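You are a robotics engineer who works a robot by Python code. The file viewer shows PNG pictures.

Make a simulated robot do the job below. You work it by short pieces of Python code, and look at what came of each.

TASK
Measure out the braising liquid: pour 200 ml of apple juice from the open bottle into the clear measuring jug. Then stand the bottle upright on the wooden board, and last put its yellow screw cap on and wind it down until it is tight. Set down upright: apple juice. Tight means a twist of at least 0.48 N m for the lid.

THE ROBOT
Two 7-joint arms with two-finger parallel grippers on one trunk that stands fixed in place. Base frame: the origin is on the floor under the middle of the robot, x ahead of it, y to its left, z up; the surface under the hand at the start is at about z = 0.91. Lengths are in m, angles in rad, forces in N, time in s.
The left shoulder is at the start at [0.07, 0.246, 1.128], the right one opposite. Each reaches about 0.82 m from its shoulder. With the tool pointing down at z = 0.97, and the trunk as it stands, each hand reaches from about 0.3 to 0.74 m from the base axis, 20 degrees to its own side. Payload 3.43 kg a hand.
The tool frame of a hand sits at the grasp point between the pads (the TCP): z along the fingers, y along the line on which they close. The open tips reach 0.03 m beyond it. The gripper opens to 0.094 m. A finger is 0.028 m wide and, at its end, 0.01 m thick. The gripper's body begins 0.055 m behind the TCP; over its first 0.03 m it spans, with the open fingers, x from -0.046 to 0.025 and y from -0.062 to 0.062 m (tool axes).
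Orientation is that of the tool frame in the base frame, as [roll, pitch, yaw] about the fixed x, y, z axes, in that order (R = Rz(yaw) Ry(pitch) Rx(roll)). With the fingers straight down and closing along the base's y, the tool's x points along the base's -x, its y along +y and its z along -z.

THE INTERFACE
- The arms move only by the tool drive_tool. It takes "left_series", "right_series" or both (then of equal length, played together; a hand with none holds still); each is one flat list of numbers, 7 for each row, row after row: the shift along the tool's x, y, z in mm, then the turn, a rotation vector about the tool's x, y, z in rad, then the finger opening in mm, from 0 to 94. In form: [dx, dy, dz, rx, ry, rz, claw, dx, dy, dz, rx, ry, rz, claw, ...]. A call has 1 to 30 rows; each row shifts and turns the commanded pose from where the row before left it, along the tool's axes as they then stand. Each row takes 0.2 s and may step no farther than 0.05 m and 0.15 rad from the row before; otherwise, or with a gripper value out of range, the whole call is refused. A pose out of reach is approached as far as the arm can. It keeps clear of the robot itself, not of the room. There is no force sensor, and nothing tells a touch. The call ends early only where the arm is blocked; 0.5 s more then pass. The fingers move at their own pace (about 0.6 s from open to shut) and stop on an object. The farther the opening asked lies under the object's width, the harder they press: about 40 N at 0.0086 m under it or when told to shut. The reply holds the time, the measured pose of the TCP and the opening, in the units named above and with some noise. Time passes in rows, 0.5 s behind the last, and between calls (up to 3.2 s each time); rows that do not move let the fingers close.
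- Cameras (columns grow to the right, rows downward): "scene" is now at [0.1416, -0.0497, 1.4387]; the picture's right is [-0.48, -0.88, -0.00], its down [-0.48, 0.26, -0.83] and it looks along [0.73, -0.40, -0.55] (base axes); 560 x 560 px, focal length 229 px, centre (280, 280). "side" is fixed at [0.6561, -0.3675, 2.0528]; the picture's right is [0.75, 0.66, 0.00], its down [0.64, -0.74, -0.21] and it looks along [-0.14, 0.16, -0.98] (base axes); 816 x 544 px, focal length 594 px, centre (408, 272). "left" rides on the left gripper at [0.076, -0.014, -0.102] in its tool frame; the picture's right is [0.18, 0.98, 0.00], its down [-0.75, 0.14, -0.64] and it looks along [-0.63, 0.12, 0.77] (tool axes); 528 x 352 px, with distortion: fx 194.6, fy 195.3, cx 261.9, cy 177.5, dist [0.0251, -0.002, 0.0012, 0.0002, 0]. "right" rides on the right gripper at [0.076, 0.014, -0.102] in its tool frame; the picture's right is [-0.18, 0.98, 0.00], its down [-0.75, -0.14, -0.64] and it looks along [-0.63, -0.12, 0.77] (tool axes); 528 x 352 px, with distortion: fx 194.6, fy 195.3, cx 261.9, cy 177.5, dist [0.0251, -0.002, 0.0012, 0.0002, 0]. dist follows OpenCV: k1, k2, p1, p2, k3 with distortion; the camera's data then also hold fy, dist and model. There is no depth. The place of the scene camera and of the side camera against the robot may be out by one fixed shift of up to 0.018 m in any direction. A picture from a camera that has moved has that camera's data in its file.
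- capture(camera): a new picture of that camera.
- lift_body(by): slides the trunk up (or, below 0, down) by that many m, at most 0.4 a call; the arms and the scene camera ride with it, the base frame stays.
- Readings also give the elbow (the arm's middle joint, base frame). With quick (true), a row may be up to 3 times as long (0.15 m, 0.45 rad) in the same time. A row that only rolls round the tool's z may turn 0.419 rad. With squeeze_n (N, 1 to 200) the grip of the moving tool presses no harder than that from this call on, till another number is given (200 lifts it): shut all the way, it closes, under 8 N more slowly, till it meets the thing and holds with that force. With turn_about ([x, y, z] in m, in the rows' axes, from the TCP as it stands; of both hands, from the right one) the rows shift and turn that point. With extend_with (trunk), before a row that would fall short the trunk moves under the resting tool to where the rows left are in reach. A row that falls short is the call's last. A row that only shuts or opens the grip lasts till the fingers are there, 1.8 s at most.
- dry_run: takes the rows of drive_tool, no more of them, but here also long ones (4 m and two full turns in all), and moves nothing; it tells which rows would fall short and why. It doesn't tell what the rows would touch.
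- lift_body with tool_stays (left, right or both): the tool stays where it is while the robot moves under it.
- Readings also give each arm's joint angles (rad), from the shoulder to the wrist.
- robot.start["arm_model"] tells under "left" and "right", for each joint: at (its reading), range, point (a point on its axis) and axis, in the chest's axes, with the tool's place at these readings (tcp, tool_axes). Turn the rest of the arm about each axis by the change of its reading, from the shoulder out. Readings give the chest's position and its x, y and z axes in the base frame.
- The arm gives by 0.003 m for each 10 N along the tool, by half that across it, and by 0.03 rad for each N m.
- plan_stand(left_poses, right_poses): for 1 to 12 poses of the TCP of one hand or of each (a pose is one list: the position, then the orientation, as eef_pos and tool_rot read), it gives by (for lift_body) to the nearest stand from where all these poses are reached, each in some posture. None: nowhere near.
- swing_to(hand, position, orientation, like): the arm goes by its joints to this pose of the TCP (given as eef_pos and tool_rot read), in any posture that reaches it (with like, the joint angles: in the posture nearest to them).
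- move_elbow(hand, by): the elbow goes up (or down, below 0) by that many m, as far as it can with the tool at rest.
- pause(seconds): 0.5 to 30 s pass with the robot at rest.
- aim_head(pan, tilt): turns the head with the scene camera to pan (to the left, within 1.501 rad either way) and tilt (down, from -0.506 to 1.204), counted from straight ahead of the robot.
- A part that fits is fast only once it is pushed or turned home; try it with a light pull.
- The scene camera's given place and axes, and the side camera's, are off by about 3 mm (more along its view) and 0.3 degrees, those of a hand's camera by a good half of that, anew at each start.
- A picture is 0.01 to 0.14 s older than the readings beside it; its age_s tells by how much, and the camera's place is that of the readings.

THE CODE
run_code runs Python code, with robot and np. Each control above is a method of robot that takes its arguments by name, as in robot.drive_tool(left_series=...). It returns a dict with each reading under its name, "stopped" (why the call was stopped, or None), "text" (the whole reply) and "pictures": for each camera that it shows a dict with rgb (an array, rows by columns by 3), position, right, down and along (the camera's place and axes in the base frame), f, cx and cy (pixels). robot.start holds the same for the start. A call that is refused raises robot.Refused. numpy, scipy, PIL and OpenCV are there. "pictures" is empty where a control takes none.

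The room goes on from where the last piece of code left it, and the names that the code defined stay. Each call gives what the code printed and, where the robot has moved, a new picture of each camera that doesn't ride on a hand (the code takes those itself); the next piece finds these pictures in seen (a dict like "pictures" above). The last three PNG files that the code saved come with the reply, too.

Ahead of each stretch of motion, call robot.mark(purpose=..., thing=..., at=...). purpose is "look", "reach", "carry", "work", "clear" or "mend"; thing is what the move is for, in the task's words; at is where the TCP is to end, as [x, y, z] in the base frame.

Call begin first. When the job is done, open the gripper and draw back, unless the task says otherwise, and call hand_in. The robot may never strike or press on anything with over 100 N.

Request:
begin()

```text
The code runs in /workdir/runs/start0.
time_s: 0.0
left_eef_pos: [0.3584, -0.0057, 1.3158]
left_tool_rot: [-3.141, 0.001, -3.14]
left_finger_gap: 0.0938
left_joint angles: [2.944, 0.044, 0.911, 1.276, 0.6, -2.217, 1.648]
left_elbow: [0.1438, 0.2367, 1.4109]
right_eef_pos: [0.3398, -0.4572, 1.3463]
right_tool_rot: [3.141, 0.002, 3.141]
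right_finger_gap: 0.0941
right_joint angles: [2.583, -0.295, -1.534, 1.302, 2.616, 2.719, 0.759]
right_elbow: [0.2213, -0.1901, 1.3671]
trunk travel left (down, up): [-0.708, 0.132]
chest position: [-0.0015, -0.0003, 1.127]
chest axes: [[1.0, 0.0002, -0.0001], [-0.0002, 1.0, 0.0001], [0.0001, -0.0001, 1.0]]
head pan, tilt: [-0.497, 0.583]
at 0 s; pictures: scene, side
```

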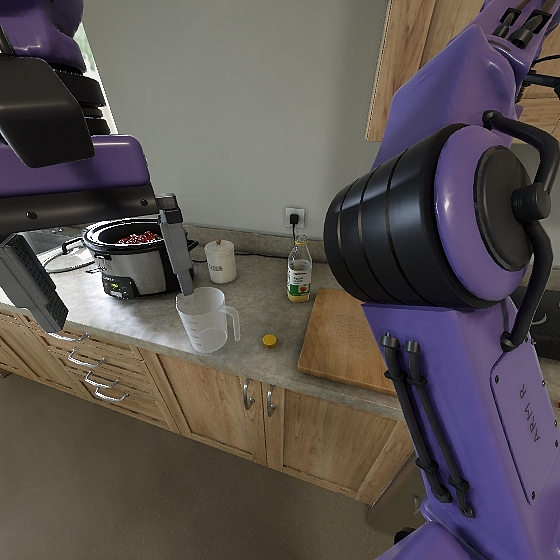

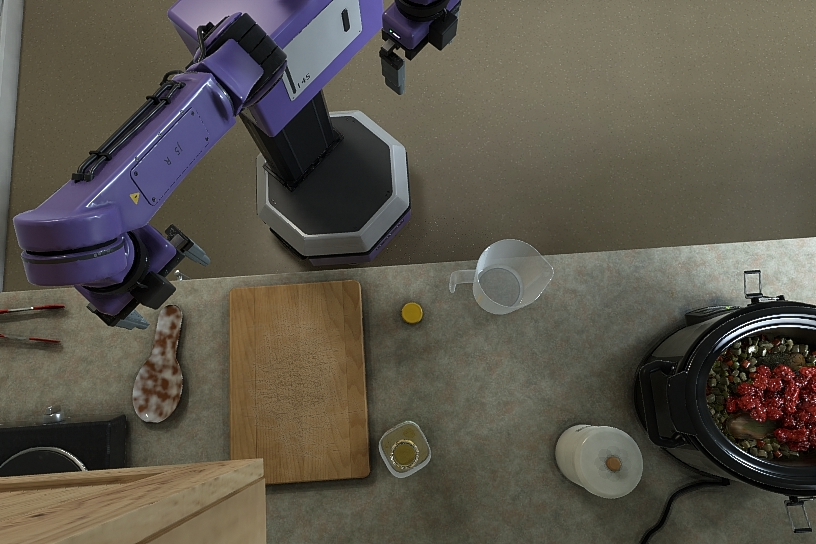

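```python
import numpy as np, json
from PIL import Image
s=robot.start
for k,v in s.items():
    if k=='pictures':
        for c,p in v.items():
            print(c,{kk:(vv if kk!='rgb' else vv.shape) for kk,vv in p.items()})
    else: print(k,v)
for c in ['left','right']:
    r=robot.capture(camera=c)
    p=r['pictures'][c]
    print(c,{kk:(vv if kk!='rgb' else vv.shape) for kk,vv in p.items()})
    Image.fromarray(p['rgb']).resize((1056,704),Image.LANCZOS).save(c+'0.png')
```

```text
stopped None
text time_s: 0.0
left_eef_pos: [0.3584, -0.0057, 1.3158]
left_tool_rot: [-3.141, 0.001, -3.14]
left_finger_gap: 0.0938
left_joint angles: [2.944, 0.044, 0.911, 1.276, 0.6, -2.217, 1.648]
left_elbow: [0.1438, 0.2367, 1.4109]
right_eef_pos: [0.3398, -0.4572, 1.3463]
right_tool_rot: [3.141, 0.002, 3.141]
right_finger_gap: 0.0941
right_joint angles: [2.583, -0.295, -1.534, 1.302, 2.616, 2.719, 0.759]
right_elbow: [0.2213, -0.1901, 1.3671]
trunk travel left (down, up): [-0.708, 0.132]
chest position: [-0.0015, -0.0003, 1.127]
chest axes: [[1.0, 0.0002, -0.0001], [-0.0002, 1.0, 0.0001], [0.0001, -0.0001, 1.0]]
head pan, tilt: [-0.497, 0.583]
time_s 0.0
left_eef_pos [0.3584, -0.0057, 1.3158]
left_tool_rot [-3.141, 0.001, -3.14]
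left_finger_gap 0.0938
left_joint angles [2.944, 0.044, 0.911, 1.276, 0.6, -2.217, 1.648]
left_elbow [0.1438, 0.2367, 1.4109]
right_eef_pos [0.3398, -0.4572, 1.3463]
right_tool_rot [3.141, 0.002, 3.141]
right_finger_gap 0.0941
right_joint angles [2.583, -0.295, -1.534, 1.302, 2.616, 2.719, 0.759]
right_elbow [0.2213, -0.1901, 1.3671]
trunk travel left (down, up) [-0.708, 0.132]
chest position [-0.0015, -0.0003, 1.127]
chest axes [[1.0, 0.0002, -0.0001], [-0.0002, 1.0, 0.0001], [0.0001, -0.0001, 1.0]]
head pan, tilt [-0.497, 0.583]
scene {'position': array([ 0.1416, -0.0497,  1.4387]), 'right': array([-4.762e-01, -8.793e-01, -1.000e-04]), 'down': array([-0.4839,  0.2621, -0.835 ]), 'along': array([ 0.7342, -0.3976, -0.5503]), 'f': 229.2, 'cx': 280.0, 'cy': 280.0, 'age_s': 0.032, 'rgb': (560, 560, 3)}
right {'position': array([ 0.2639, -0.443 ,  1.447 ]), 'right': array([1.841e-01, 9.829e-01, 5.000e-04]), 'down': array([ 0.7529, -0.1413,  0.6428]), 'along': array([ 0.6319, -0.1179, -0.766 ]), 'f': 194.6, 'cx': 261.9, 'cy': 177.5, 'fy': 195.3, 'dist': array([ 0.0251, -0.002 ,  0.0012,  0.0002,  0.    ]), 'model': 'radial', 'age_s': 0.05, 'rgb': (352, 528, 3)}
left {'position': array([ 0.2836, -0.0191,  1.4166]), 'right': array([-0.1849,  0.9827, -0.0013]), 'down': array([0.7533, 0.1425, 0.642 ]), 'along': array([ 0.6311,  0.1177, -0.7668]), 'f': 194.6, 'cx': 261.9, 'cy': 177.5, 'fy': 195.3, 'dist': array([ 0.0251, -0.002 ,  0.0012,  0.0002,  0.    ]), 'model': 'radial', 'age_s': 0.042, 'rgb': (352, 528, 3)}
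side {'position': array([ 0.6561, -0.3675,  2.0528]), 'right': array([0.7533, 0.6577, 0.    ]), 'down': array([ 0.6429, -0.7364, -0.2109]), 'along': array([-0.1387,  0.1588, -0.9775]), 'f': 594.4, 'cx': 408.0, 'cy': 272.0, 'age_s': 0.092, 'rgb': (544, 816, 3)}
arm_model {'left': {'at': [2.94472, 0.04363, 0.91089, 1.27601, 0.60127, -2.21639, 1.64829], 'range': [[-1.15192, 2.96706], [-0.40143, 2.56563], [-2.56563, 2.56563], [0.03491, 2.51327], [-2.86234, 2.86234], [-2.86234, 2.86234], [-3.00197, 3.00197]], 'point': [[0.0699, 0.1772, 0.0001], [0.0699, 0.2464, 0.0], [0.0869, 0.2502, 0.0851], [0.1445, 0.2357, 0.2812], [0.2131, 0.1642, 0.3314], [0.3583, -0.0047, 0.3774], [0.3584, -0.0047, 0.3224]], 'axis': [[0.0, -1.0, 0.0001], [-0.9807, 0.0, 0.1956], [-0.1954, -0.0437, -0.9798], [0.7696, 0.6124, -0.1808], [-0.6385, 0.7426, -0.2024], [-0.8638, 0.0669, 0.4993], [-0.0009, 0.0011, 1.0]], 'slides': [False, False, False, False, False, False, False], 'tcp': [0.3585, -0.0049, 0.1874], 'tool_axes': [[-1.0, -0.0008, -0.0009], [-0.0008, 1.0, -0.0011], [0.0009, -0.0011, -1.0]]}, 'right': {'at': [2.58291, -0.29444, -1.53449, 1.30219, 2.6166, 2.71922, 0.75904], 'range': [[-1.15192, 2.96706], [-0.40143, 2.56563], [-2.56563, 2.56563], [0.03491, 2.51327], [-2.86234, 2.86234], [-2.86234, 2.86234], [-3.00197, 3.00197]], 'point': [[0.0699, -0.1769, 0.0001], [0.0699, -0.2462, 0.0001], [0.1139, -0.2209, 0.0706], [0.2222, -0.1905, 0.2418], [0.2687, -0.2651, 0.3097], [0.3398, -0.4573, 0.4084], [0.3398, -0.4573, 0.3534]], 'axis': [[0.0, -1.0, 0.0001], [0.848, -0.0001, -0.5299], [0.5072, 0.2902, 0.8115], [0.8419, 0.0347, -0.5385], [0.3125, -0.845, 0.434], [0.5961, -0.6283, -0.4999], [0.0002, -0.0002, -1.0]], 'slides': [False, False, False, False, False, False, False], 'tcp': [0.3398, -0.4573, 0.2184],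 'tool_axes': [[-1.0, -0.0001, -0.0002], [-0.0001, 1.0, -0.0002], [0.0002, -0.0002, -1.0]]}}
left {'position': array([ 0.2836, -0.0191,  1.4166]), 'right': array([-0.1849,  0.9827, -0.0013]), 'down': array([0.7533, 0.1425, 0.642 ]), 'along': array([ 0.6311,  0.1177, -0.7668]), 'f': 194.6, 'cx': 261.9, 'cy': 177.5, 'fy': 195.3, 'dist': array([ 0.0251, -0.002 ,  0.0012,  0.0002,  0.    ]), 'model': 'radial', 'age_s': 0.042, 'rgb': (352, 528, 3)}
right {'position': array([ 0.2639, -0.443 ,  1.447 ]), 'right': array([1.841e-01, 9.829e-01, 5.000e-04]), 'down': array([ 0.7529, -0.1413,  0.6428]), 'along': array([ 0.6319, -0.1179, -0.766 ]), 'f': 194.6, 'cx': 261.9, 'cy': 177.5, 'fy': 195.3, 'dist': array([ 0.0251, -0.002 ,  0.0012,  0.0002,  0.    ]), 'model': 'radial', 'age_s': 0.05, 'rgb': (352, 528, 3)}
at 0 s; pictures: left0.png, right0.png
```

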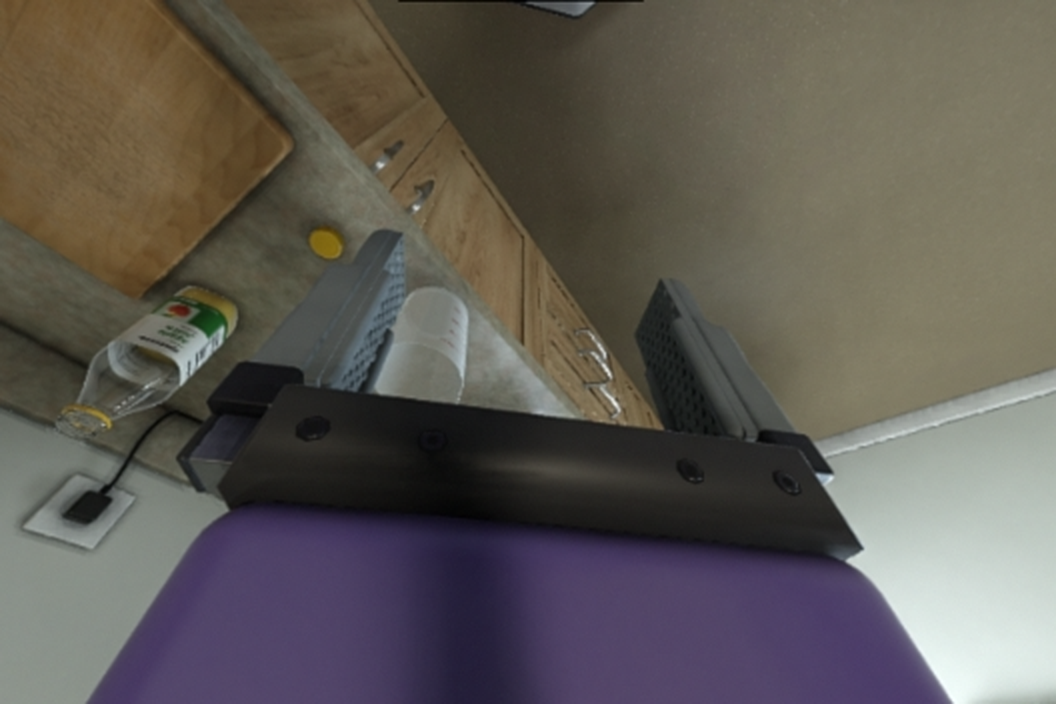

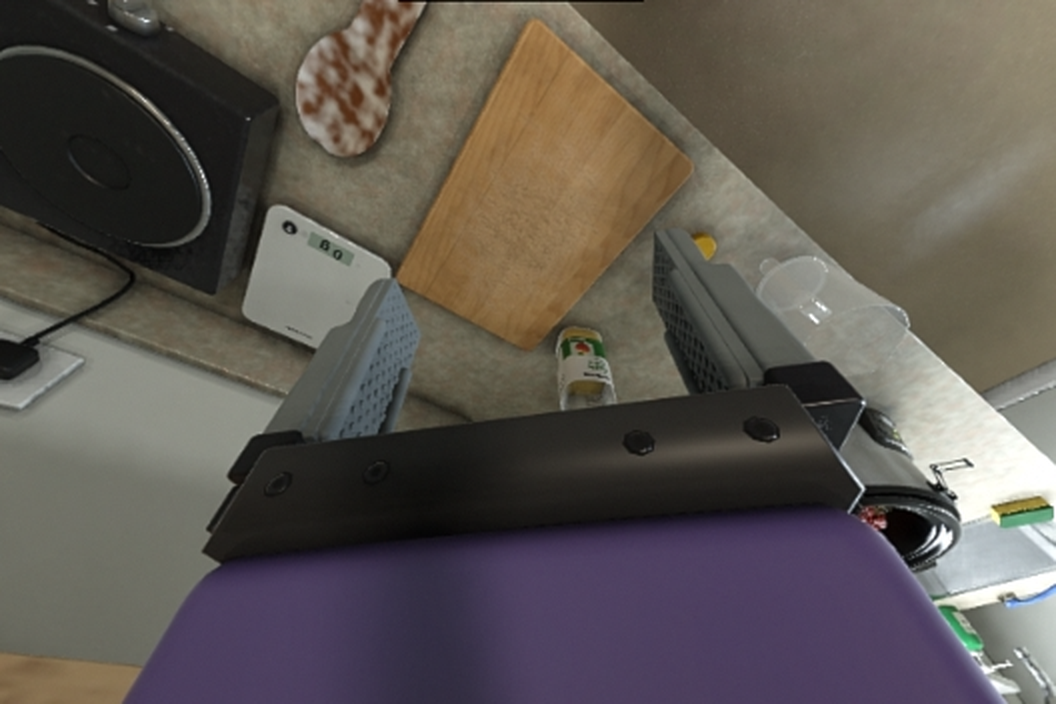

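```python
import cv2
from scipy.spatial.transform import Rotation as Rot
def crop(p,box,scale,name,grid=0):
    im=p['rgb'] if isinstance(p,dict) else p
    x0,y0,x1,y1=box
    c=cv2.resize(im[y0:y1,x0:x1],None,fx=scale,fy=scale,interpolation=cv2.INTER_CUBIC)
    c=np.ascontiguousarray(c)
    if grid:
        for x in range((x0//grid+1)*grid,x1,grid):
            X=int((x-x0+0.5)*scale); cv2.line(c,(X,0),(X,8),(255,0,0),1); cv2.putText(c,str(x),(X-12,20),0,0.4,(255,0,0),1)
        for y in range((y0//grid+1)*grid,y1,grid):
            Y=int((y-y0+0.5)*scale); cv2.line(c,(0,Y),(8,Y),(255,0,0),1); cv2.putText(c,str(y),(10,Y+4),0,0.4,(255,0,0),1)
    Image.fromarray(c).save(name)
    return c
S0=robot.start['pictures']
crop(S0['scene'],(160,220,330,370),6,'a.png',10)
crop(S0['side'],(360,220,580,340),5,'b.png',10)
crop(S0['side'],(350,400,460,500),8,'c.png',10)
```

```text
at 0 s; pictures: a.png, b.png, c.png
```

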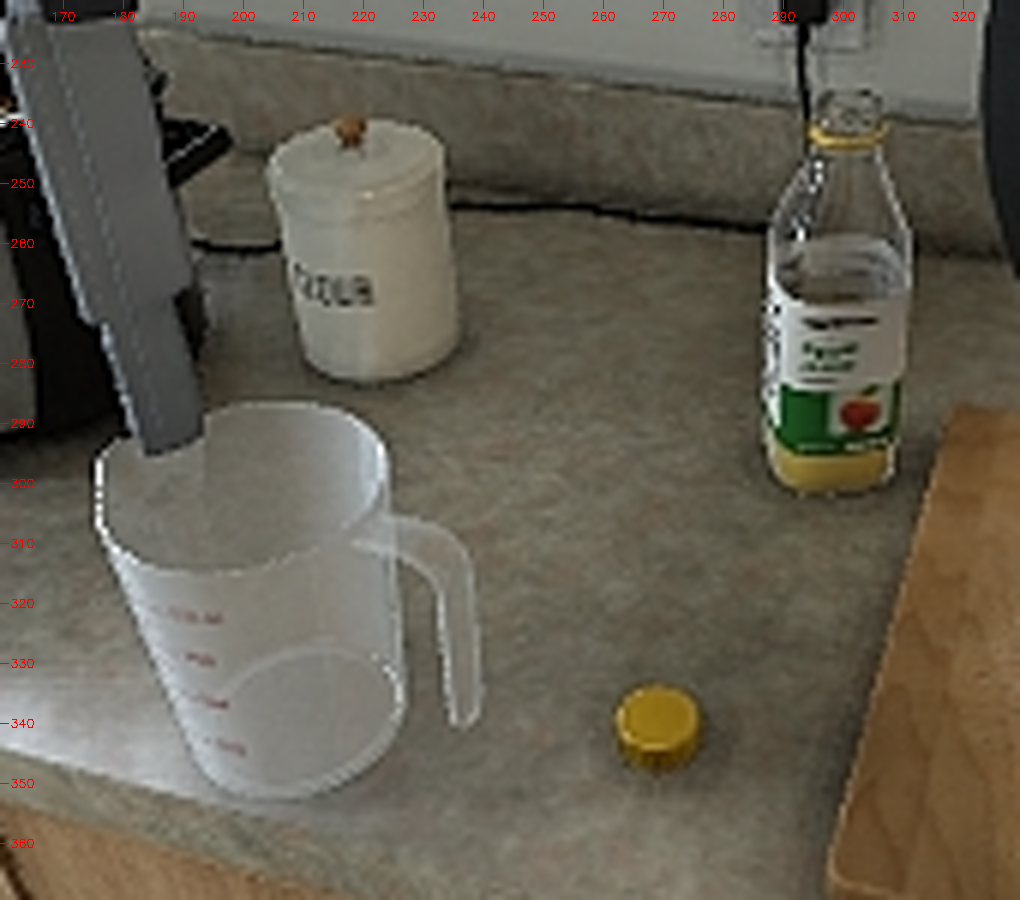

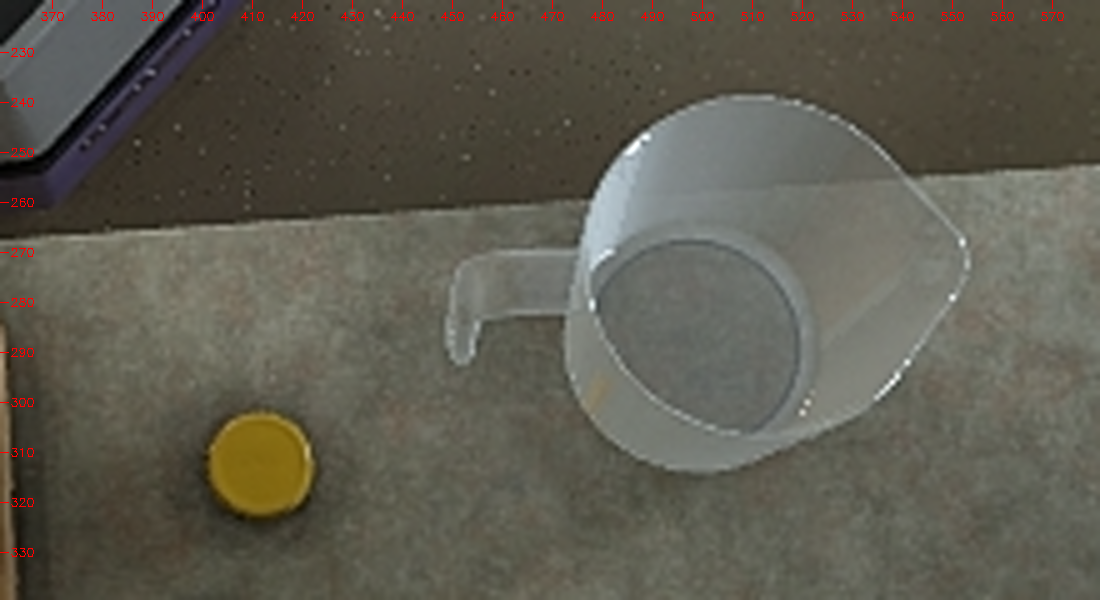

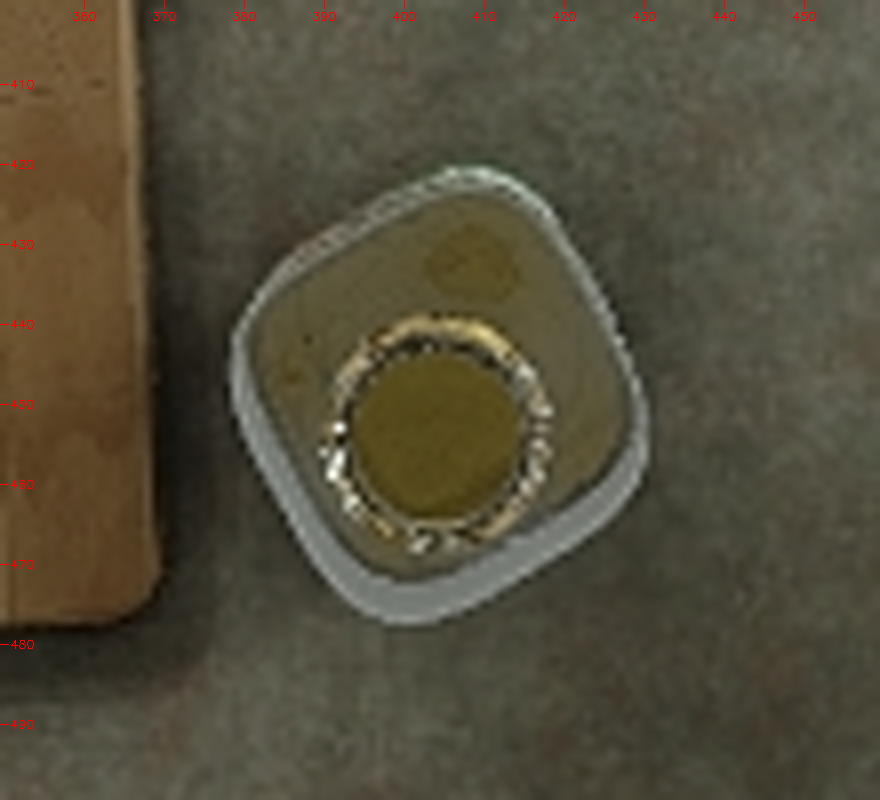

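```python
def ray(p,u,v):
    fx=p['f']; fy=p.get('fy',fx)
    if 'dist' in p:
        K=np.array([[fx,0,p['cx']],[0,fy,p['cy']],[0,0,1.]])
        xy=cv2.undistortPoints(np.array([[[u,v]]],float),K,np.array(p['dist'],float))[0,0]
    else: xy=np.array([(u-p['cx'])/fx,(v-p['cy'])/fy])
    d=xy[0]*np.array(p['right'])+xy[1]*np.array(p['down'])+np.array(p['along'])
    return np.array(p['position'],float),d/np.linalg.norm(d)
def proj(p,X):
    X=np.atleast_2d(np.array(X,float))-np.array(p['position'])
    x=X@np.array(p['right']);y=X@np.array(p['down']);z=X@np.array(p['along'])
    x=x/z;y=y/z
    if 'dist' in p:
        k1,k2,p1,p2,k3=p['dist'];r2=x*x+y*y;g=1+k1*r2+k2*r2*r2+k3*r2**3
        x,y=x*g+2*p1*x*y+p2*(r2+2*x*x),y*g+p1*(r2+2*y*y)+2*p2*x*y
    return np.stack([x*p['f']+p['cx'],y*p.get('fy',p['f'])+p['cy']],1)
def onz(p,u,v,z):
    o,d=ray(p,u,v);return o+d*(z-o[2])/d[2]
def tri(obs):
    A=np.zeros((3,3));b=np.zeros(3)
    for p,u,v in obs:
        o,d=ray(p,u,v);M=np.eye(3)-np.outer(d,d);A+=M;b+=M@o
    X=np.linalg.solve(A,b)
    return X,[np.round(proj(p,X)[0]-[u,v],1) for p,u,v in obs]
np.set_printoptions(precision=4,suppress=True,linewidth=150)
crop(S0['left'],(15,40,255,230),5,'a.png',10)
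crop(S0['right'],(180,0,470,215),4,'b.png',10)
crop(S0['side'],(215,265,445,500),4,'c.png',10)
```

```text
at 0 s; pictures: a.png, b.png, c.png
```

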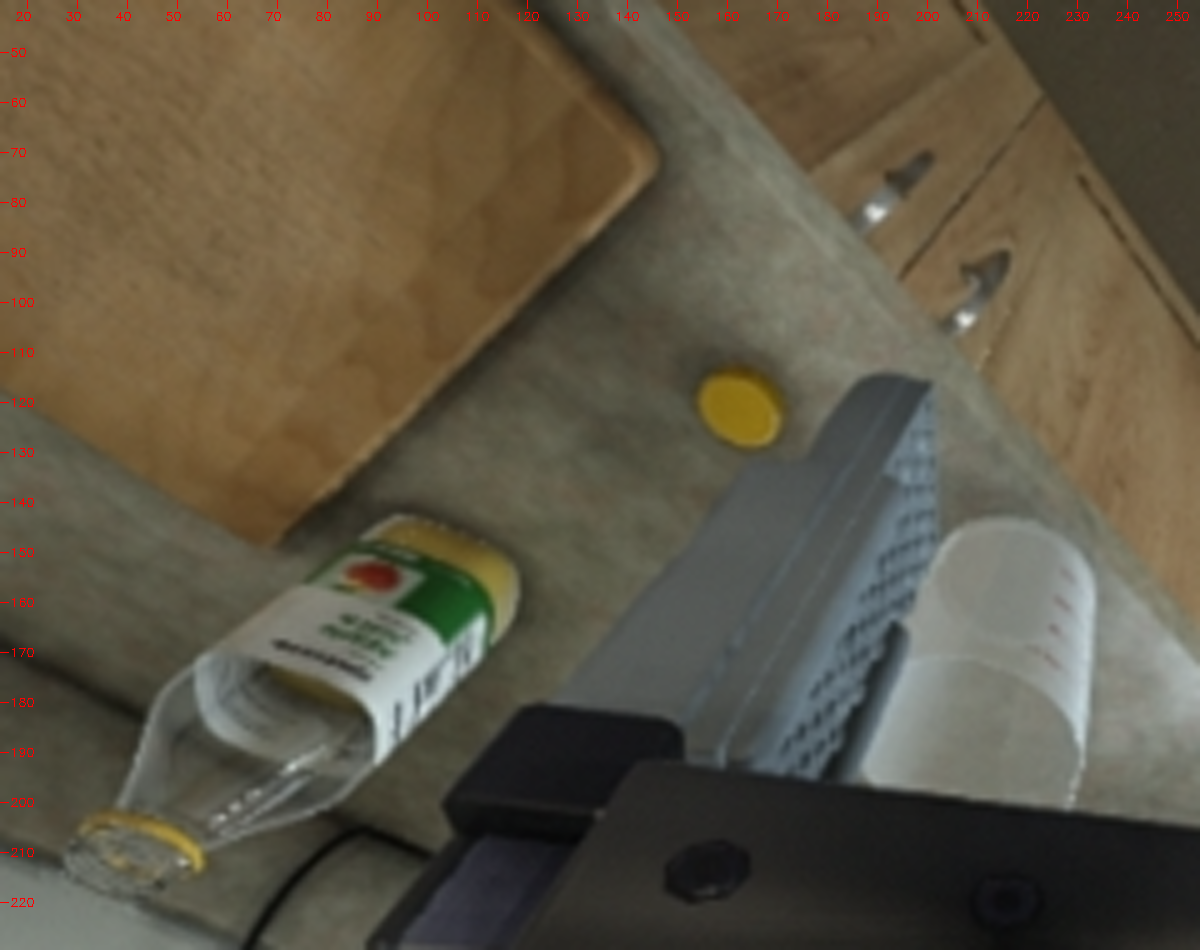

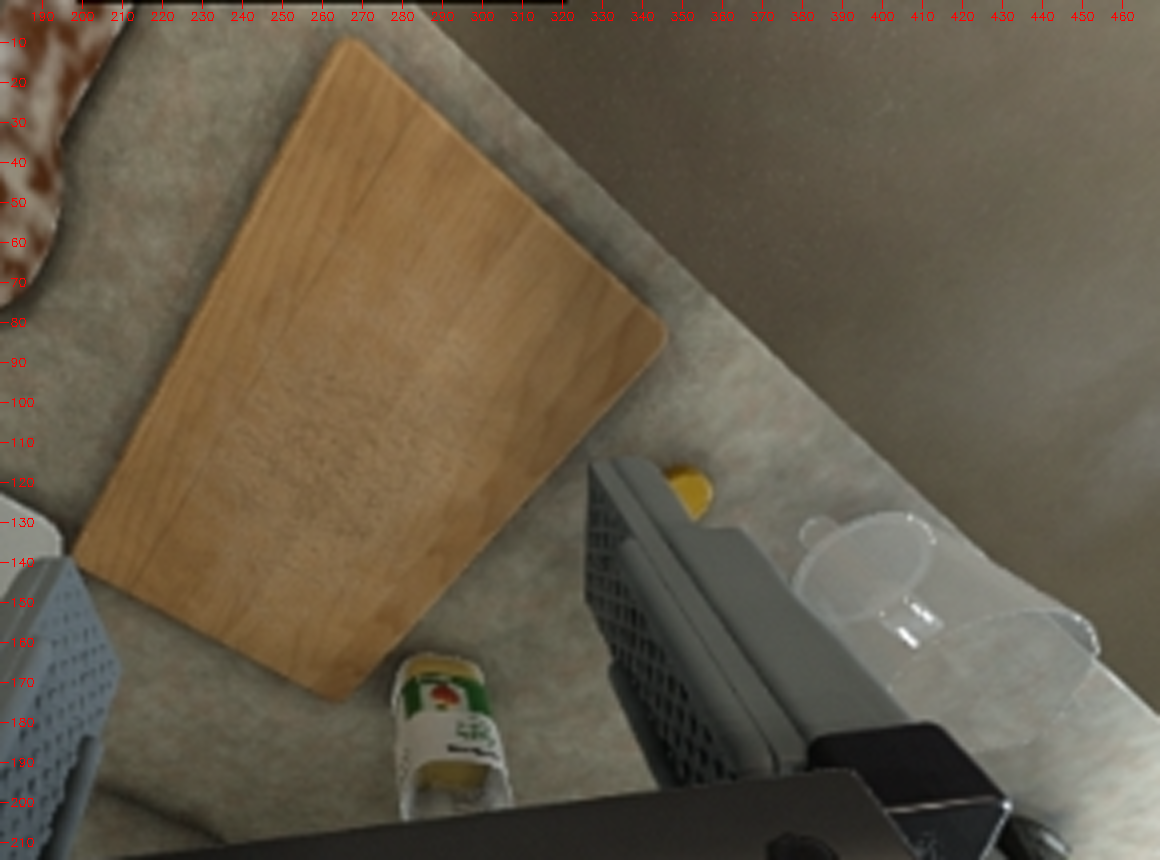

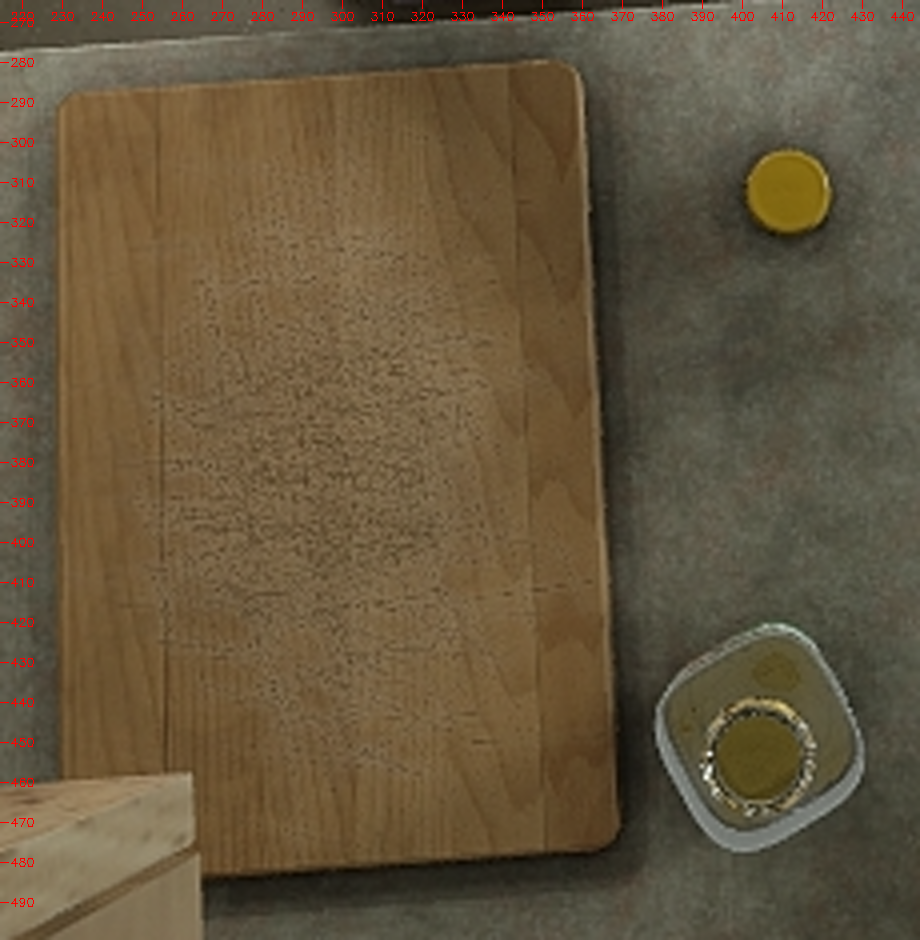

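```python
sc,sd,L0,R0=S0['scene'],S0['side'],S0['left'],S0['right']
def px(box,scale,X,Y): return box[0]+X/scale, box[1]+Y/scale   # edge-based coordinates
bl=(15,40);br=(180,0);bs=(215,265);bc=(160,220)
pts={
'cornerA':{'L':px(bl,5,655,160),'R':px(br,4,664,334),'sd':px(bs,4,576,66),'sc':px(bc,6,832,880)},
'cornerB':{'L':px(bl,5,268,546),'R':px(br,4,338,700),'sd':px(bs,4,614,845),'sc':px(bc,6,955,410)},
'cap':{'L':px(bl,5,739,411),'R':px(br,4,686,494),'sd':px(bs,4,789,191),'sc':px(bc,6,657,718)},
'ring':{'L':px(bl,5,143,843),'sd':px((350,400),8,438,428),'sc':px(bc,6,848,133)},
'mouth':{'L':px(bl,5,115,866),'sd':px((350,400),8,435,438),'sc':px(bc,6,848,103)},
}
C={'L':L0,'R':R0,'sd':sd,'sc':sc}
for k,o in pts.items():
    print(k,'all',*tri([(C[c],*o[c]) for c in o]))
    if 'R' in o: print('   LR',*tri([(C[c],*o[c]) for c in 'LR']))
    print('   sdsc',*tri([(C[c],*o[c]) for c in ['sd','sc']]))
```

```text
cornerA all [ 0.4367 -0.2619  0.9276] [array([-2.6,  1.4]), array([0.6, 1. ]), array([-0.6,  0.1]), array([-0.5,  3.2])]
   LR [ 0.4363 -0.2603  0.9179] [array([0. , 0.4]), array([ 0. , -0.3])]
   sdsc [ 0.4388 -0.2629  0.9375] [array([-0.6,  0.2]), array([-0.4, -0. ])]
cornerB all [ 0.6889 -0.514   0.9282] [array([-1.6,  1. ]), array([-0.2,  1.5]), array([-0.3, -1.1]), array([-0.1,  2.2])]
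   LR [ 0.6875 -0.5127  0.9231] [array([ 0.1, -0.2]), array([0. , 0.2])]
   sdsc [ 0.6901 -0.5142  0.9374] [array([-0.2,  0.1]), array([-0.1,  0. ])]
cap all [ 0.552  -0.2385  0.9271] [array([-0.8,  1. ]), array([-0.2,  2.4]), array([-0.9, -1.2]), array([0.3, 2.7])]
   LR [ 0.5484 -0.237   0.9238] [array([ 0.1, -0.7]), array([0.1, 0.6])]
   sdsc [ 0.5556 -0.2399  0.9342] [array([ 0.1, -0. ]), array([0.1, 0. ])]
ring all [ 0.7024 -0.4298  1.1307] [array([-2.6,  3.1]), array([-0.8, -0.1]), array([-0.3,  2.2])]
   sdsc [ 0.7025 -0.4294  1.1384] [array([-0.7,  0.2]), array([-0.3, -0. ])]
mouth all [ 0.7025 -0.4298  1.1457] [array([-3.4,  4.1]), array([-0.5, -0.4]), array([-0.1,  2.8])]
   sdsc [ 0.7028 -0.4294  1.1552] [array([-0.2,  0.1]), array([-0.1, -0. ])]
at 0 s; pictures: none, as the robot has not moved
```

```python
def avg(c,n=12):
    ps=[robot.capture(camera=c)['pictures'][c] for i in range(n)]
    p=dict(ps[-1]); p['rgbf']=np.mean([q['rgb'].astype(float) for q in ps],0); p['rgb']=p['rgbf'].round().astype(np.uint8)
    for k in ['position','right','down','along']: p[k]=np.mean([q[k] for q in ps],0)
    p['spread']=np.std([q['position'] for q in ps],0)
    return p
A0={c:avg(c) for c in ['scene','side','left','right']}
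for c in A0: print(c,A0[c]['position'],A0[c]['along'],A0[c]['spread'])
print(robot.capture(camera='left')['text'][:300])
crop(A0['scene'],(170,280,250,360),12,'a.png',10)
crop(A0['scene'],(270,228,330,308),12,'b.png',10)
crop(A0['left'],(20,135,130,225),10,'c.png',10)
```

```text
scene [ 0.1416 -0.0497  1.4387] [ 0.7342 -0.3976 -0.5503] [0. 0. 0.]
side [ 0.6561 -0.3675  2.0528] [-0.1387  0.1588 -0.9775] [0. 0. 0.]
left [ 0.2836 -0.0191  1.4166] [ 0.6311  0.1177 -0.7668] [0. 0. 0.]
right [ 0.2639 -0.443   1.447 ] [ 0.6319 -0.1179 -0.766 ] [0. 0. 0.]
taken
at 0 s; pictures: a.png, b.png, c.png
```

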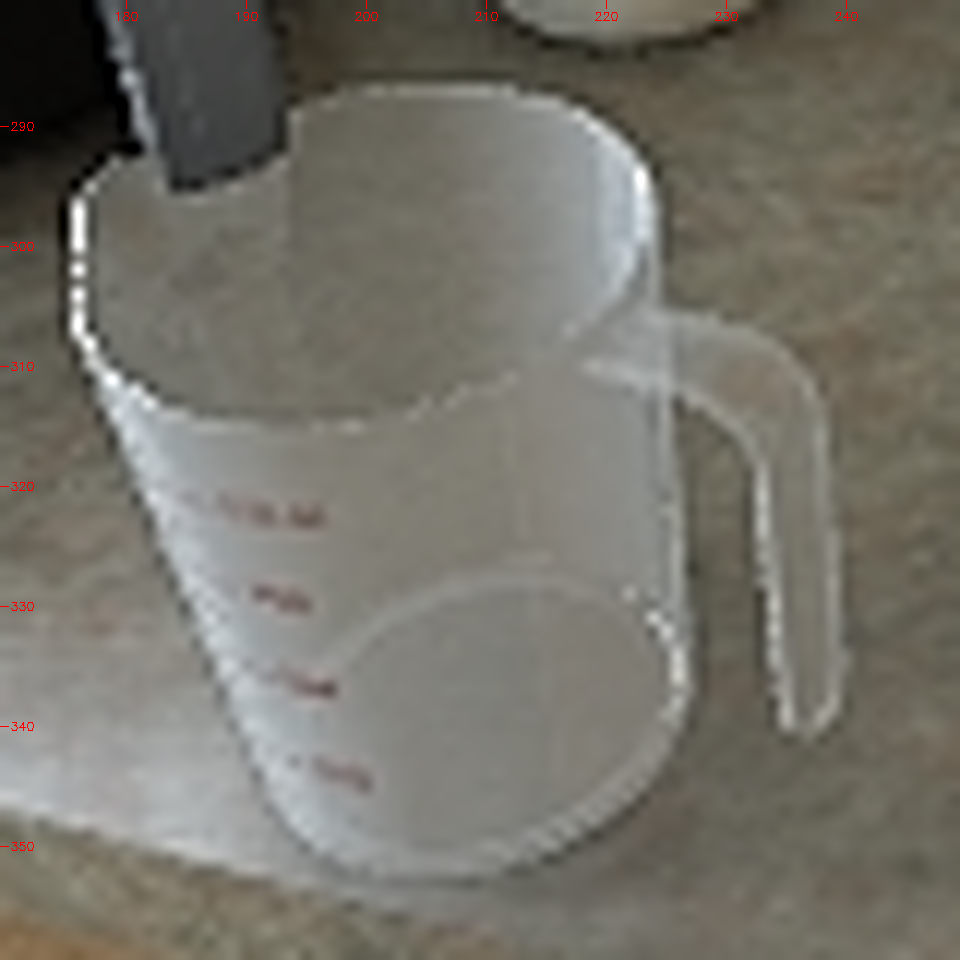

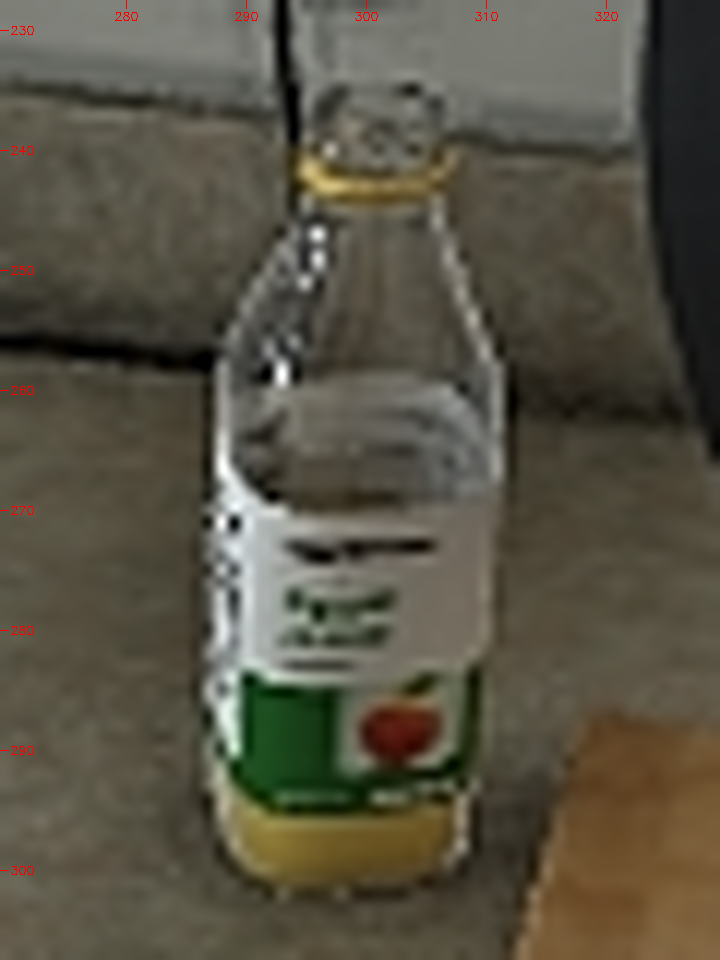

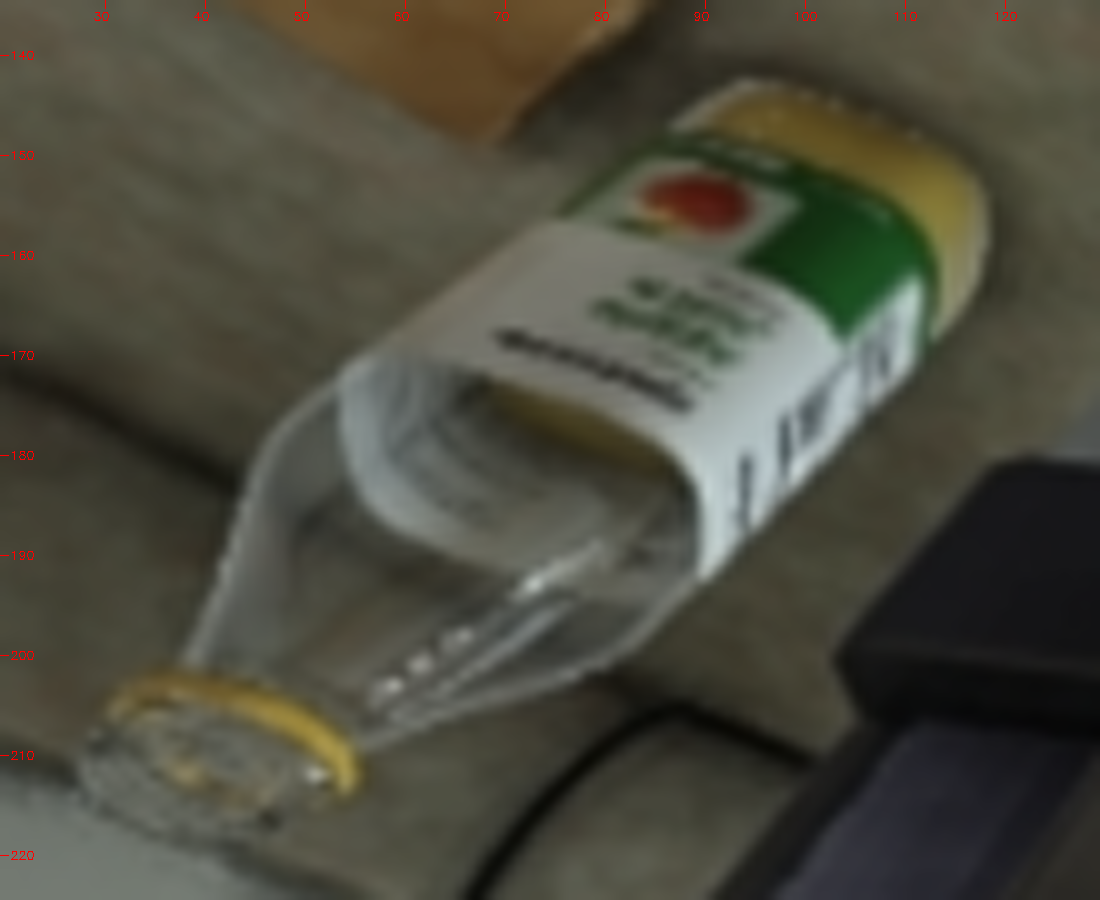

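```python
SHIFT=np.array([-0.002,0.001,-0.014])
def fix(p):
    q=dict(p); q['position']=np.array(p['position'])+SHIFT; return q
scF,sdF=fix(A0['scene']),fix(A0['side'])
LF,RF=A0['left'],A0['right']
def overlay(p,curves,box,scale,name=None,half=0.0):
    im=p['rgb'];x0,y0,x1,y1=box
    c=np.ascontiguousarray(cv2.resize(im[y0:y1,x0:x1],None,fx=scale,fy=scale,interpolation=cv2.INTER_CUBIC))
    cols=[(255,0,0),(0,255,255),(255,0,255),(0,255,0),(255,255,0),(0,100,255)]
    for i,cv in enumerate(curves):
        uv=(proj(p,cv)+half-[x0,y0])*scale
        if len(uv)==1: cv2.drawMarker(c,tuple(int(a) for a in uv[0]),cols[i%6],0,10,1)
        else: cv2.polylines(c,[np.round(uv*16).astype(np.int32)],False,cols[i%6],1,cv2.LINE_AA,4)
    if name: Image.fromarray(c).save(name)
    return c
def circ(c,r,z=None,n=73):
    t=np.linspace(0,2*np.pi,n); z=c[2] if z is None else z
    return np.stack([c[0]+r*np.cos(t),c[1]+r*np.sin(t),np.full(n,z)],1)
def sq(c,h,z,yaw,e=4.0,n=97):
    t=np.linspace(0,2*np.pi,n); r=h/(np.abs(np.cos(t))**e+np.abs(np.sin(t))**e)**(1/e)
    return np.stack([c[0]+r*np.cos(t+yaw),c[1]+r*np.sin(t+yaw),np.full(n,z)],1)
from scipy.optimize import least_squares
def fitcirc(obs,x0):
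    def f(x):
        r=[]
        for p,P in obs:
            cc=proj(p,circ(x[:3],x[3],n=1441))
            for q in P: r.append(np.min(np.linalg.norm(cc-q,axis=1)))
        return r
    s=least_squares(f,x0,diff_step=1e-3); return s.x,np.round(s.fun,1)
# jug rim and base
rs=[px((360,220),5,*q) for q in [(760,95),(690,108),(630,155),(595,215),(588,280),(615,360),(680,418),(750,435),(830,112),(810,428)]]
rc=[px((170,280),12,*q) for q in [(430,87),(540,100),(620,150),(645,210),(600,300),(480,385),(350,428),(220,422),(130,390),(330,100)]]
print('rim',*fitcirc([(sdF,rs),(scF,rc)],[0.63,-0.08,1.04,0.055]))
bs_=[px((360,220),5,*q) for q in [(566,345),(580,405),(630,453),(700,472),(760,458)]]
bc_=[px((170,280),12,*q) for q in [(290,840),(350,873),(440,880),(540,862),(620,815),(680,745),(693,690)]]
print('base',*fitcirc([(sdF,bs_),(scF,bc_)],[0.63,-0.08,0.91,0.048]))
for uv in [(0,292),(365,267),(580,252.5),(816,238)]: print('edge',onz(sdF,*uv,0.905))
for uv in [(229,288),(360,280),(370,477),(265,484)]: print('board',onz(sdF,*uv,0.922))
print('handle',onz(sdF,449,277,1.02),onz(sdF,465,276,1.03),'spout',onz(sdF,553,272,1.04))
print('cab',tri([(sdF,263,459),(scF,366,141)]), tri([(sdF,263,477),(scF,366,141)]))
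print('flour',tri([(sdF,613,463),(scF,218,241)]))
```

```text
rim [ 0.6483 -0.0912  1.0533  0.0589] [0.3 0.2 0.6 0.2 0.2 0.8 0.8 0.1 0.2 0.5 0.  0.1 0.5 0.5 0.7 0.4 0.2 0.1 0.1 0.1]
base [ 0.6478 -0.0904  0.9078  0.0514] [0.3 0.5 0.1 0.1 0.1 0.3 0.  0.3 0.  0.1 0.  0.2]
edge [-0.0761 -0.732   0.905 ]
edge [ 0.4233 -0.2301  0.905 ]
edge [0.7221 0.0695 0.905 ]
edge [1.0553 0.3996 0.905 ]
board [ 0.2585 -0.4336  0.922 ]
board [ 0.4367 -0.2574  0.922 ]
board [ 0.6912 -0.5124  0.922 ]
board [ 0.558  -0.6445  0.922 ]
handle [ 0.5695 -0.1605  1.02  ] [ 0.5901 -0.143   1.03  ] spout [ 0.7001 -0.0403  1.04  ]
cab (array([ 0.5806, -0.509 ,  1.4018]), [array([-0.2,  0.1]), array([-0.1,  0. ])]) (array([ 0.5928, -0.5218,  1.4012]), [array([-0.2,  0.1]), array([-0.1,  0. ])])
flour (array([ 0.9581, -0.2271,  1.0707]), [array([ 0.8, -0.4]), array([0.4, 0. ])])
at 0 s; pictures: none, as the robot has not moved
```

```python
B=np.array([0.7005,-0.4285]);yawB=np.radians(-17.4);ZT=0.907
def bottle_curves(B,h=0.036):
    return [sq(B,h,ZT+0.005,yawB),sq(B,h,ZT+0.135,yawB),sq(B,h,ZT+0.158,yawB),circ(B,0.0195,1.124),circ(B,0.016,1.141)]
a=overlay(scF,bottle_curves(B),(270,228,330,308),10)
b=overlay(sdF,bottle_curves(B),(370,410,440,490),10)
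Image.fromarray(np.hstack([a,b])).save('a.png')
a=overlay(LF,bottle_curves(B),(20,135,130,225),8)
b=overlay(RF,bottle_curves(B),(262,140,322,230),8)
Image.fromarray(np.hstack([a,b])).save('b.png')

AM=robot.start['arm_model']
def fk(hand,q,chest=(-0.0015,-0.0003,1.127),full=False):
    m=AM[hand];R=np.eye(3);t=np.zeros(3);P=[];Ax=[]
    for i in range(7):
        p=np.array(m['point'][i]);a=np.array(m['axis'][i]);a=a/np.linalg.norm(a)
        P.append(R@p+t+chest);Ax.append(R@a)
        Ri=Rot.from_rotvec(a*(q[i]-m['at'][i])).as_matrix()
        t=R@(p-Ri@p)+t;R=R@Ri
    pos=R@np.array(m['tcp'])+t+chest;Rt=R@np.array(m['tool_axes']).T
    return (pos,Rt,np.array(P),np.array(Ax)) if full else (pos,Rt)
def ik(hand,pos,R,q0,chest=(-0.0015,-0.0003,1.127),it=100):
    q=np.array(q0,float);rg=np.array(AM[hand]['range'])
    for k in range(it):
        p,Rt,P,Ax=fk(hand,q,chest,True)
        e=np.r_[pos-p,0.25*Rot.from_matrix(R@Rt.T).as_rotvec()]
        if np.linalg.norm(e)<1e-4: break
        J=np.vstack([np.cross(Ax,p-P).T,0.25*Ax.T])
        dq=J.T@np.linalg.solve(J@J.T+1e-4*np.eye(6),e)
        dq*=min(1,0.3/np.abs(dq).max())
        q=np.clip(q+dq,rg[:,0],rg[:,1])
    return q,np.linalg.norm(e)
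def Rside(yaw,pitch=0,roll=0):
    # tool z toward yaw, pitched down by pitch, camera (tool x) on top; then roll about tool z. degrees
    y,p=np.radians([yaw,pitch]);z=np.array([np.cos(y)*np.cos(p),np.sin(y)*np.cos(p),-np.sin(p)])
    x=np.array([np.cos(y)*np.sin(p),np.sin(y)*np.sin(p),np.cos(p)])
    return np.stack([x,np.cross(z,x),z],1)@Rot.from_euler('z',roll,degrees=True).as_matrix()
def sols(hand,pos,R,chest=(-0.0015,-0.0003,1.127),n=40):
    rng=np.random.default_rng(0);rg=np.array(AM[hand]['range']);out=[]
    for i in range(n):
        q,e=ik(hand,np.array(pos),R,rng.uniform(rg[:,0],rg[:,1]),chest,60)
        if e<1e-3: out.append((q,fk(hand,q,chest,True)[2][3]))
    out.sort(key=lambda s:s[1][2]); return out
for q,el in sols('right',[0.70,-0.4285,1.01],Rside(-17.4)): print(q.round(2),el.round(2))
```

```text
[ 0.6  -0.22 -2.57  1.58  0.03  0.58 -0.78] [ 0.25 -0.2   0.9 ]
[ 0.6  -0.22 -2.57  1.58 -2.81 -0.58  2.65] [ 0.25 -0.2   0.9 ]
[ 0.66  0.96  2.45  1.58 -0.59  0.8   1.24] [ 0.2  -0.47  1.  ]
[ 0.92  1.07  2.09  1.58 -0.6   0.87  1.44] [ 0.21 -0.49  1.04]
[ 0.92  1.07  2.09  1.58 -0.6   0.87  1.44] [ 0.21 -0.49  1.04]
[ 1.12  1.11  1.83  1.58 -0.59  0.91  1.55] [ 0.21 -0.49  1.07]
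[ 1.32  1.12  1.57  1.58 -0.59  0.94  1.64] [ 0.22 -0.49  1.09]
[ 1.57  1.1   1.25  1.58 -0.58  0.98  1.76] [ 0.22 -0.49  1.12]
[ 1.59  1.1   1.22  1.58 -0.57  0.98  1.77] [ 0.22 -0.49  1.12]
[ 1.96  0.96  0.69  1.58 -0.53  1.05  2.01] [ 0.24 -0.47  1.18]
[ 1.87 -0.4  -0.83  1.58  0.02  1.01 -2.67] [ 0.34 -0.15  1.19]
[ 1.87 -0.4  -0.83  1.58  0.02  1.01 -2.67] [ 0.34 -0.15  1.19]
[ 1.98 -0.29 -0.67  1.58 -0.04  1.05 -2.84] [ 0.34 -0.18  1.22]
[ 2.06 -0.18 -0.53  1.58 -0.09  1.08 -3.  ] [ 0.33 -0.21  1.24]
[ 2.21  0.51  0.09  1.58 -0.38  1.13  2.51] [ 0.29 -0.39  1.26]
[ 2.16  0.05 -0.31  1.58 -0.2   1.12  3.  ] [ 0.32 -0.27  1.26]
[ 2.17  0.07 -0.29  1.58 -0.21  1.13  2.98] [ 0.32 -0.28  1.27]
[ 2.22  0.36 -0.04  1.58 -2.85 -1.14  0.14] [ 0.3  -0.35  1.27]
at 0 s; pictures: a.png, b.png
```

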